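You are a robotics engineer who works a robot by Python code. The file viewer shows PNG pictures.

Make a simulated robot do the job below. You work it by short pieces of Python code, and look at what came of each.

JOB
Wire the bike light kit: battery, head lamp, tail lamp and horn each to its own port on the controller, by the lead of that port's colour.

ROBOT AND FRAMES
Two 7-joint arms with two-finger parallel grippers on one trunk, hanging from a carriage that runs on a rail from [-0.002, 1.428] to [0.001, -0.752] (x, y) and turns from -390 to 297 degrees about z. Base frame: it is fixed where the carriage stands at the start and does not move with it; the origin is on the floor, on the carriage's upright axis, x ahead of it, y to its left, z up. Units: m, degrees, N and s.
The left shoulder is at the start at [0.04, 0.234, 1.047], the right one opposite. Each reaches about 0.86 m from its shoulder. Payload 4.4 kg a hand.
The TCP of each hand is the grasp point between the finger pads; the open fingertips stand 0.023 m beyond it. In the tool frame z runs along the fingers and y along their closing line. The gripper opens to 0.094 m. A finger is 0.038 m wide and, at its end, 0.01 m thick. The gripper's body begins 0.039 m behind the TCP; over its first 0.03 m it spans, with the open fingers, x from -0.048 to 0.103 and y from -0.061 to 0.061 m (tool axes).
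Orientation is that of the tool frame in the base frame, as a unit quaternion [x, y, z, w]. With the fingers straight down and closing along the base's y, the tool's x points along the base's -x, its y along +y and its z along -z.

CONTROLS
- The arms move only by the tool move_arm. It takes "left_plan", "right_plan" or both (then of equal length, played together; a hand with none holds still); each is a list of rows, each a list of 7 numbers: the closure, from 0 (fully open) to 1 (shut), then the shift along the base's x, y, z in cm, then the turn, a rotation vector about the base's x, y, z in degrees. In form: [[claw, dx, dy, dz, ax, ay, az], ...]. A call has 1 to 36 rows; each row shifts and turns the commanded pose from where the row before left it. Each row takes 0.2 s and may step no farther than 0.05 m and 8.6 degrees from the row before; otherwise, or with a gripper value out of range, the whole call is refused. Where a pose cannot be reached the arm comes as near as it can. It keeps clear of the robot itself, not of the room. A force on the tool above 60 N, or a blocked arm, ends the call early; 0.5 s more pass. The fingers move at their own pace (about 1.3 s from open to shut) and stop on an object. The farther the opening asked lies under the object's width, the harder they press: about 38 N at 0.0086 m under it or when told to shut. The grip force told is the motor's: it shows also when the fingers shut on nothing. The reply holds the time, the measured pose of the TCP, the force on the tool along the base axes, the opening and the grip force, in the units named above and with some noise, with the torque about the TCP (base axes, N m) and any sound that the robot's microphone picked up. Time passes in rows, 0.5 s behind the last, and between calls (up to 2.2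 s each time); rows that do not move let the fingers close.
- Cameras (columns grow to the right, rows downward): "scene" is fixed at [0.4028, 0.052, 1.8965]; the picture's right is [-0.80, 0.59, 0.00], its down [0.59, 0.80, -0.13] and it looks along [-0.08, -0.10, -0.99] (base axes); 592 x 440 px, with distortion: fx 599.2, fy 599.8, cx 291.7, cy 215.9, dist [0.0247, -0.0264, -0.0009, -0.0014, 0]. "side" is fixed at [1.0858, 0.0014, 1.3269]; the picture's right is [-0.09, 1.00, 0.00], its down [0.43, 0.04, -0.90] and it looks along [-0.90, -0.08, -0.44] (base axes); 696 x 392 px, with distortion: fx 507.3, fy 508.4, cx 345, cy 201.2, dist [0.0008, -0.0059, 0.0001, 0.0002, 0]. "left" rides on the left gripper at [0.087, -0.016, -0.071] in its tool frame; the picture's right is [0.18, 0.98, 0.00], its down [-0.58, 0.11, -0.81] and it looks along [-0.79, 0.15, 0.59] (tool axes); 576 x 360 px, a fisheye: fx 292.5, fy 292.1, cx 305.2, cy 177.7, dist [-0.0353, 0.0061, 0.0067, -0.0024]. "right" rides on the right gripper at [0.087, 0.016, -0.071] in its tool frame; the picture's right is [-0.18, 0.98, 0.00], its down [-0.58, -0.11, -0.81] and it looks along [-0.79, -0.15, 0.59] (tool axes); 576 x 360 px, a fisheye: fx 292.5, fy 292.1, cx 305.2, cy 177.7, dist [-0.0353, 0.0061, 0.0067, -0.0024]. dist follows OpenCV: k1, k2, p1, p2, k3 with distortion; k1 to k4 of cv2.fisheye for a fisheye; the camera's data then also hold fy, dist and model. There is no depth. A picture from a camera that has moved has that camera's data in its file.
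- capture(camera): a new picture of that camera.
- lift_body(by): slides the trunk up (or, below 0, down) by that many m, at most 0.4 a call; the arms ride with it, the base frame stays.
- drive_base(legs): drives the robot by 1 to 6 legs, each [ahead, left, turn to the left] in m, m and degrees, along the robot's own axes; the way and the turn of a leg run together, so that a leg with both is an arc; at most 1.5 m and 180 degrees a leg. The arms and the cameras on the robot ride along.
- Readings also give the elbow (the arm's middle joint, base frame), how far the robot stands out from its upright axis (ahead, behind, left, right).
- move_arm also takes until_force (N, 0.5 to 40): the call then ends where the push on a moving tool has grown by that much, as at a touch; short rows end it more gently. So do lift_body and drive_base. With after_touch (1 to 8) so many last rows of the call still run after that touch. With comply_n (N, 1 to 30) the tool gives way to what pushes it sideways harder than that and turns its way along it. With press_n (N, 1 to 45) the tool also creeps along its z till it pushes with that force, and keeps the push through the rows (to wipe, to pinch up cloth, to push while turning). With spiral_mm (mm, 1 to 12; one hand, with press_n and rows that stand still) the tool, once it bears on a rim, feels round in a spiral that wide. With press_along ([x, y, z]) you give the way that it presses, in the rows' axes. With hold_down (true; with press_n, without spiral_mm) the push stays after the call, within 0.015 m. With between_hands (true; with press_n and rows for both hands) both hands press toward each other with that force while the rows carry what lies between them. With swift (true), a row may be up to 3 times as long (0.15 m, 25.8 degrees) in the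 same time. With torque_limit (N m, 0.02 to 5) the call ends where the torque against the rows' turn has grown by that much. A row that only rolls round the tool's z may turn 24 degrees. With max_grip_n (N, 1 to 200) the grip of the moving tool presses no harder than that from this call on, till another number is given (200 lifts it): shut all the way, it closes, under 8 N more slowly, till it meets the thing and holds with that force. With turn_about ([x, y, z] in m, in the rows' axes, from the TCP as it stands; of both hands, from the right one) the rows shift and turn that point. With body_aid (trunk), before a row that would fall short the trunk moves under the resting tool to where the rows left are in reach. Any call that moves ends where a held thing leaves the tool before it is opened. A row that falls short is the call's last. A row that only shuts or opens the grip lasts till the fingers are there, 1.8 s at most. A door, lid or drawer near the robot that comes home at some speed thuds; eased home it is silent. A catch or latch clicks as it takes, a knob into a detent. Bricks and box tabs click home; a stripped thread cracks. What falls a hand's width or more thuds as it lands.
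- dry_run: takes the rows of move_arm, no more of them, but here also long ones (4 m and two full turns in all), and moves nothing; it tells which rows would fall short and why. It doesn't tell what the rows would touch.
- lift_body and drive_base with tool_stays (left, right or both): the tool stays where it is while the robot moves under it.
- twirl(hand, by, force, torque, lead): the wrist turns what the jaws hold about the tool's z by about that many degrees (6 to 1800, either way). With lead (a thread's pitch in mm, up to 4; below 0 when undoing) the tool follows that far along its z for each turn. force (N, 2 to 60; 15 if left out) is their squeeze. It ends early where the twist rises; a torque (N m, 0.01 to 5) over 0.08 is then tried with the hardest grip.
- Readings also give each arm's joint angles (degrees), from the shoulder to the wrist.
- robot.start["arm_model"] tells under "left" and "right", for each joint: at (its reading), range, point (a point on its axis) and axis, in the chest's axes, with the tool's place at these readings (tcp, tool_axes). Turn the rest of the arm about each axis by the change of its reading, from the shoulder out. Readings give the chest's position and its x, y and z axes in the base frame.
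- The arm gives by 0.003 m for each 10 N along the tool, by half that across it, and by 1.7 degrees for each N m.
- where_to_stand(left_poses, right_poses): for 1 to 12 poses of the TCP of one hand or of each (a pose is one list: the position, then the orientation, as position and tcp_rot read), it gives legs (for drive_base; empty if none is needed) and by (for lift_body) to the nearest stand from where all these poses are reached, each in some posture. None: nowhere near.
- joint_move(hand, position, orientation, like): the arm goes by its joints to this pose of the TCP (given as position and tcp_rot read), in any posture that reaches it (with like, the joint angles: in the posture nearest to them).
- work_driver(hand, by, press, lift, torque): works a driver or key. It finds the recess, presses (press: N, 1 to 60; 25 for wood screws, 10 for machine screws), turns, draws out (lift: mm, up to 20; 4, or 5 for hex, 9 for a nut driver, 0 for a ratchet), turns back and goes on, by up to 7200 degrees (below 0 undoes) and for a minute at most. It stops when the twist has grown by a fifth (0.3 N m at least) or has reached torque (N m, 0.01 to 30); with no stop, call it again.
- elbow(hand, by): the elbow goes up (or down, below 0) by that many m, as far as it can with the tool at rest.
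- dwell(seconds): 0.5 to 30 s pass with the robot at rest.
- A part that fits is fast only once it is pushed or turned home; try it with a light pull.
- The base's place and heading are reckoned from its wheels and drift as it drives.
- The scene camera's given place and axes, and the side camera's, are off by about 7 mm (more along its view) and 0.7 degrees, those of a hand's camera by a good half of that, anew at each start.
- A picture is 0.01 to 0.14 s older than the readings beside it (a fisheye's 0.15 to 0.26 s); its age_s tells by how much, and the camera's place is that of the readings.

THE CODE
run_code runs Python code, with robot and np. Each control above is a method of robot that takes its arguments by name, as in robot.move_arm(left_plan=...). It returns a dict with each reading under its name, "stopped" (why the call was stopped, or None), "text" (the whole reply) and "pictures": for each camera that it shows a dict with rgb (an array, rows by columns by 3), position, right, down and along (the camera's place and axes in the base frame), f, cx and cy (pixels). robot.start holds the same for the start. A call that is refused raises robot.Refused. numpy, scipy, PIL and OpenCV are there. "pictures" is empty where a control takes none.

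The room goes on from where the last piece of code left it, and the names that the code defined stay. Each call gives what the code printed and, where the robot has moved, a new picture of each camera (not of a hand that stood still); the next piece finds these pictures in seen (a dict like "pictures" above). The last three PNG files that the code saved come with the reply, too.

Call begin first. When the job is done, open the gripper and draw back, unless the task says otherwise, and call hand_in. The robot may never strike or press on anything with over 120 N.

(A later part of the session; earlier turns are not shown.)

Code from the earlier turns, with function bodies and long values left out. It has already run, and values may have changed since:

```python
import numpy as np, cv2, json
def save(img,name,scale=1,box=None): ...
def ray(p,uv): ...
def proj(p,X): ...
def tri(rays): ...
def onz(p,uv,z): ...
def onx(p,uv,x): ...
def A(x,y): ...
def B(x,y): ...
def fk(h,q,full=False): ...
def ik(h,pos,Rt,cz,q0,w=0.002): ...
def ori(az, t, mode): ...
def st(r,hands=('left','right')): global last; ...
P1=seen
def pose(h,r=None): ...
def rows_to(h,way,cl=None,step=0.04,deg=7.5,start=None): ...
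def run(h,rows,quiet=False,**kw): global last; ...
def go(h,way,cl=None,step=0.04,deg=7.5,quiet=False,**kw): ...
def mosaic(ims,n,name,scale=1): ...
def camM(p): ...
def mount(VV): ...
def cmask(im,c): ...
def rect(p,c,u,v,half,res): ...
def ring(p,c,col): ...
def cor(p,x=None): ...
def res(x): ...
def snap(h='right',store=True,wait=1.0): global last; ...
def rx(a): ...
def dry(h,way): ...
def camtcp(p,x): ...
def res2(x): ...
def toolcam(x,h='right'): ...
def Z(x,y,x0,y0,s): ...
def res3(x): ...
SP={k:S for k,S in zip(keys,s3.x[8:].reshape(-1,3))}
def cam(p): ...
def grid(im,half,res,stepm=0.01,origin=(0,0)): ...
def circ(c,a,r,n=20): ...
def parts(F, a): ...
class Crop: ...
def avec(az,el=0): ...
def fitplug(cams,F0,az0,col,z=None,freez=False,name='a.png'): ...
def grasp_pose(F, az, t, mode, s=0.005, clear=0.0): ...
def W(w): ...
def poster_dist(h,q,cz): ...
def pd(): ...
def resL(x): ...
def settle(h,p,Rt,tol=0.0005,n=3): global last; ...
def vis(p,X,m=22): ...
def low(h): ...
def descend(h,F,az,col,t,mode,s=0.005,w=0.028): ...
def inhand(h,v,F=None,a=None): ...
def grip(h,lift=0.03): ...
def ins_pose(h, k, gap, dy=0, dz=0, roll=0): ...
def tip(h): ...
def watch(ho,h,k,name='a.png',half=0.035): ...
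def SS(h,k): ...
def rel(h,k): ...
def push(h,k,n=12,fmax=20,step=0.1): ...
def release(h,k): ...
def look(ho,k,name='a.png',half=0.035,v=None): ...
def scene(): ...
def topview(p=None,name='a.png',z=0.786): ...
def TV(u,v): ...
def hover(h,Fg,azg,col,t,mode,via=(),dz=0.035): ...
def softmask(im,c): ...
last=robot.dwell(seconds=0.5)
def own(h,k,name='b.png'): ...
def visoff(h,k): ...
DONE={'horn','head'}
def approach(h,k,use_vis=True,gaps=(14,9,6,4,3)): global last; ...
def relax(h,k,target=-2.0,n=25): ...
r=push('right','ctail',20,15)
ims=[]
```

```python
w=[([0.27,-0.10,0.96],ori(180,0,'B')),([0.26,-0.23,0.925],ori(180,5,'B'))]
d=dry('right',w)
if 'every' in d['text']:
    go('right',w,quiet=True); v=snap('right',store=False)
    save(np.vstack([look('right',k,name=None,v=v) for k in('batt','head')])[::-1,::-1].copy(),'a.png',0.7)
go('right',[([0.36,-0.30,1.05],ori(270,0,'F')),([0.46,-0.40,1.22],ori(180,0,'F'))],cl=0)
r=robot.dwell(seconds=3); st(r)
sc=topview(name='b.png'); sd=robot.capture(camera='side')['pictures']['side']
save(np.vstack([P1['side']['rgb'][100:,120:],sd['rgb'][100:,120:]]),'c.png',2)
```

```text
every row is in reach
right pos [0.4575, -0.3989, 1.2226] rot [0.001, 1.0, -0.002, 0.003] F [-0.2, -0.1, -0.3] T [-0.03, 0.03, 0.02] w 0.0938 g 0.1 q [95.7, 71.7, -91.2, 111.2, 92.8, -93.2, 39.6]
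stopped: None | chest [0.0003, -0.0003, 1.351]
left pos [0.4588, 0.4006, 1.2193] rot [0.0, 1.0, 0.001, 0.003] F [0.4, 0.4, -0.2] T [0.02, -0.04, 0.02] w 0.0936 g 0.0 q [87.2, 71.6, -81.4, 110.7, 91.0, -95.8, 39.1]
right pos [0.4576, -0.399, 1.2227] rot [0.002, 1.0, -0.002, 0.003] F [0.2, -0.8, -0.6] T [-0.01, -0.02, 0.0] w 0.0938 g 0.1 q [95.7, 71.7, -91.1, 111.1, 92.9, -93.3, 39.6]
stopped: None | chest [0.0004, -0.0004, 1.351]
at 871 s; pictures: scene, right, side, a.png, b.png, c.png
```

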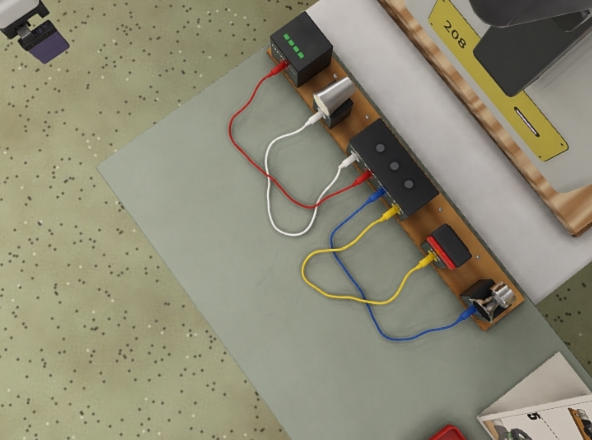

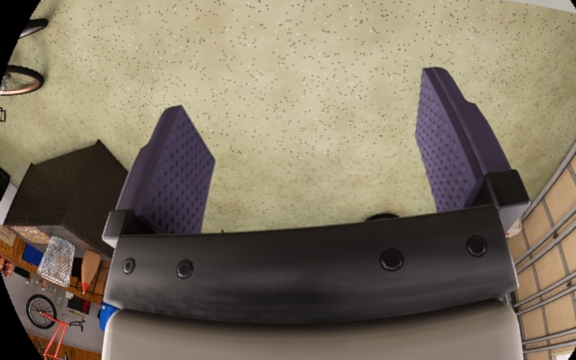

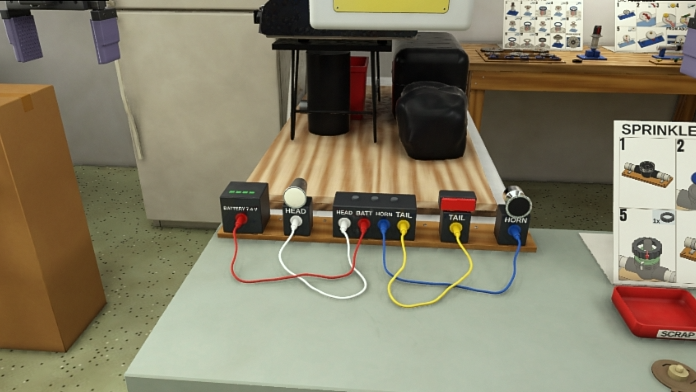

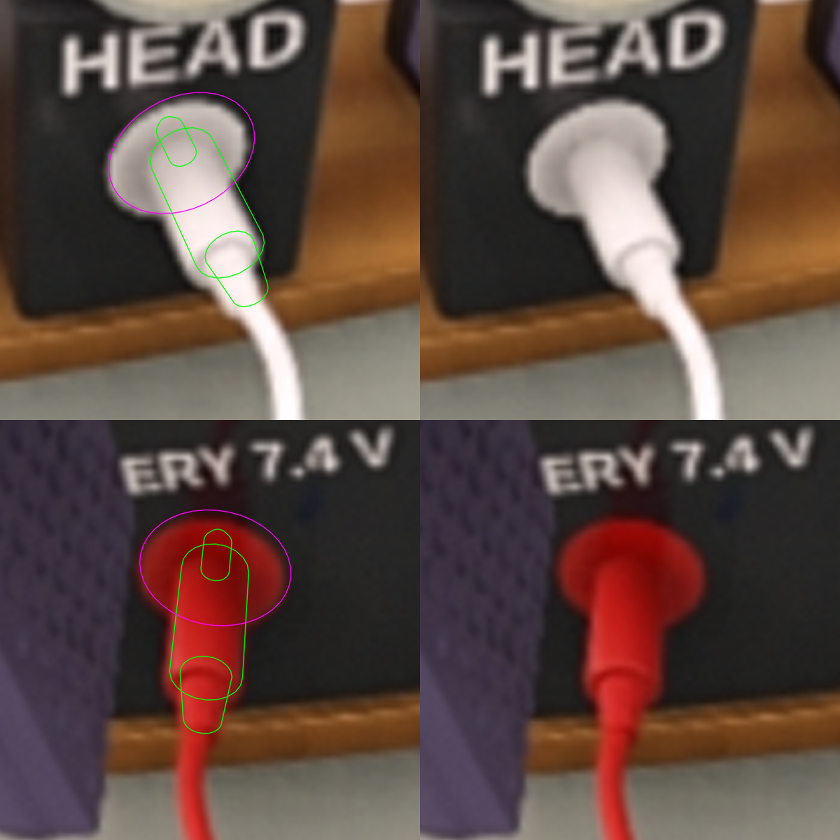

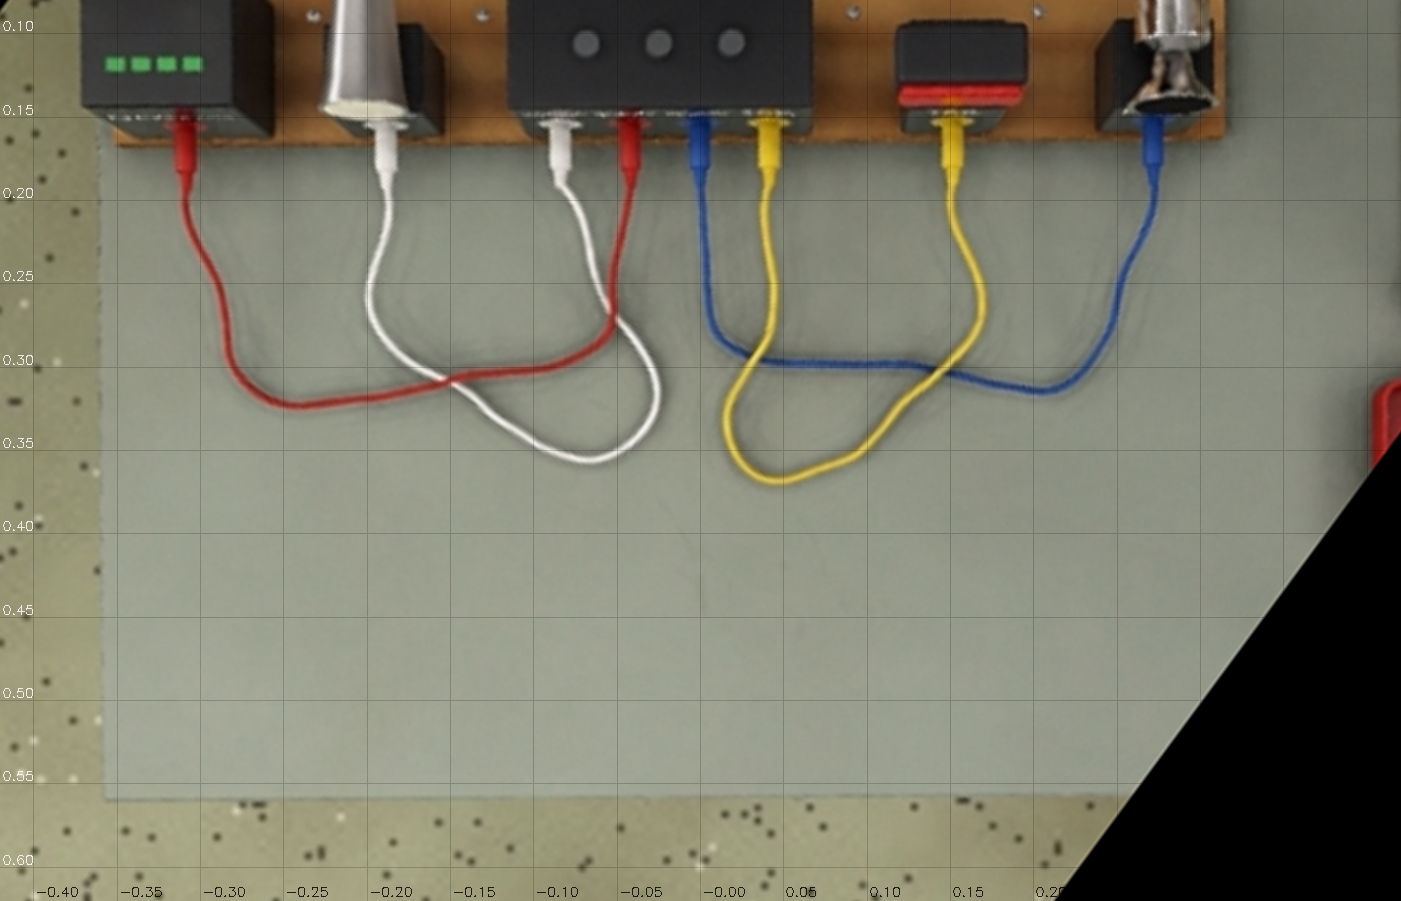

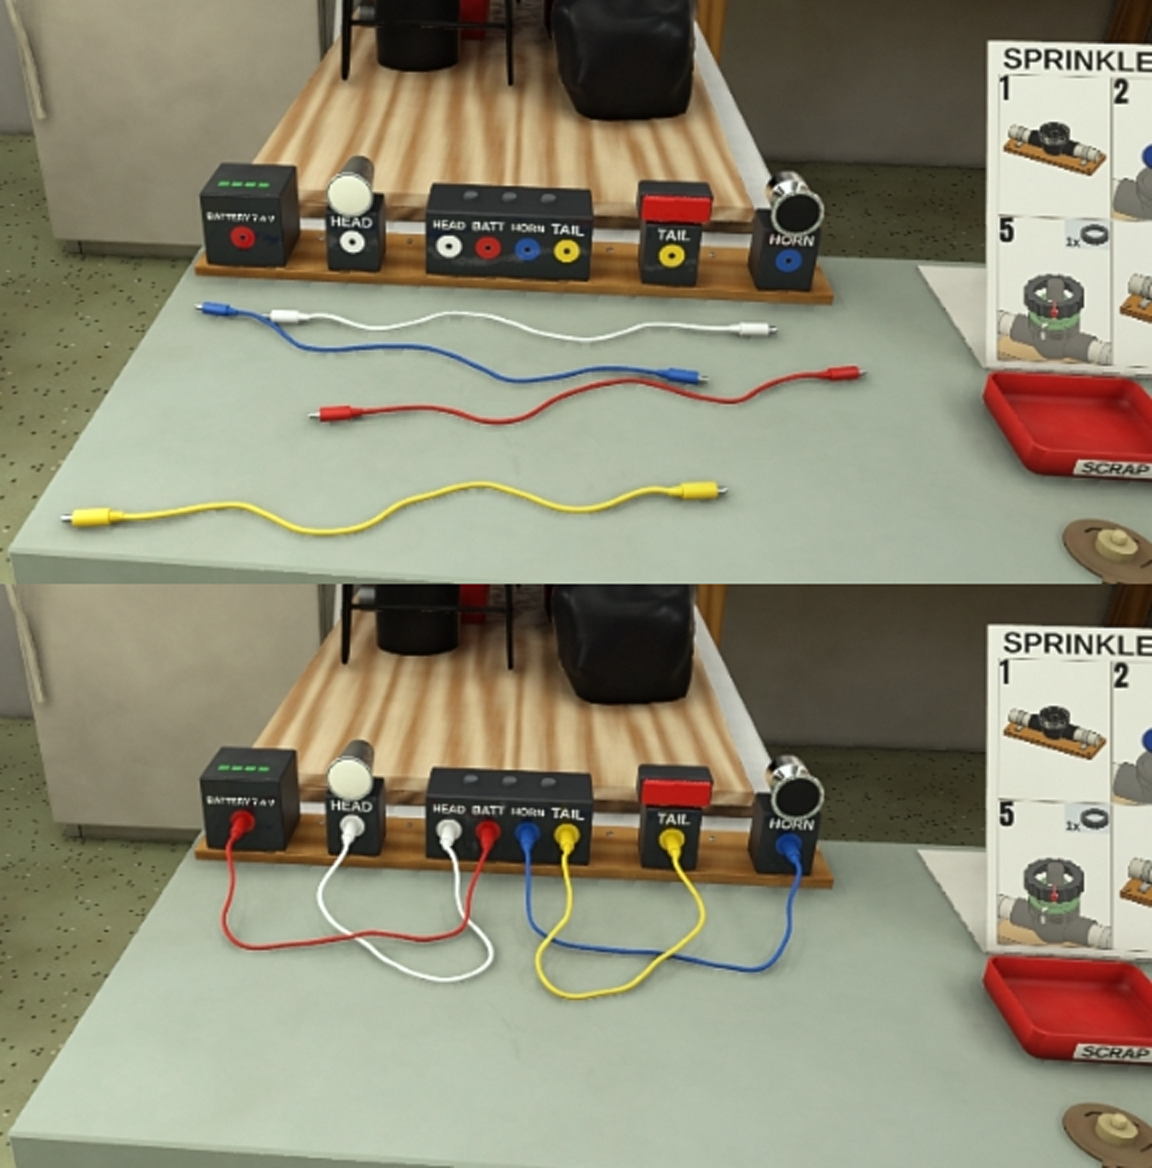

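Request:
hand_in()

```text
Handed in.
```

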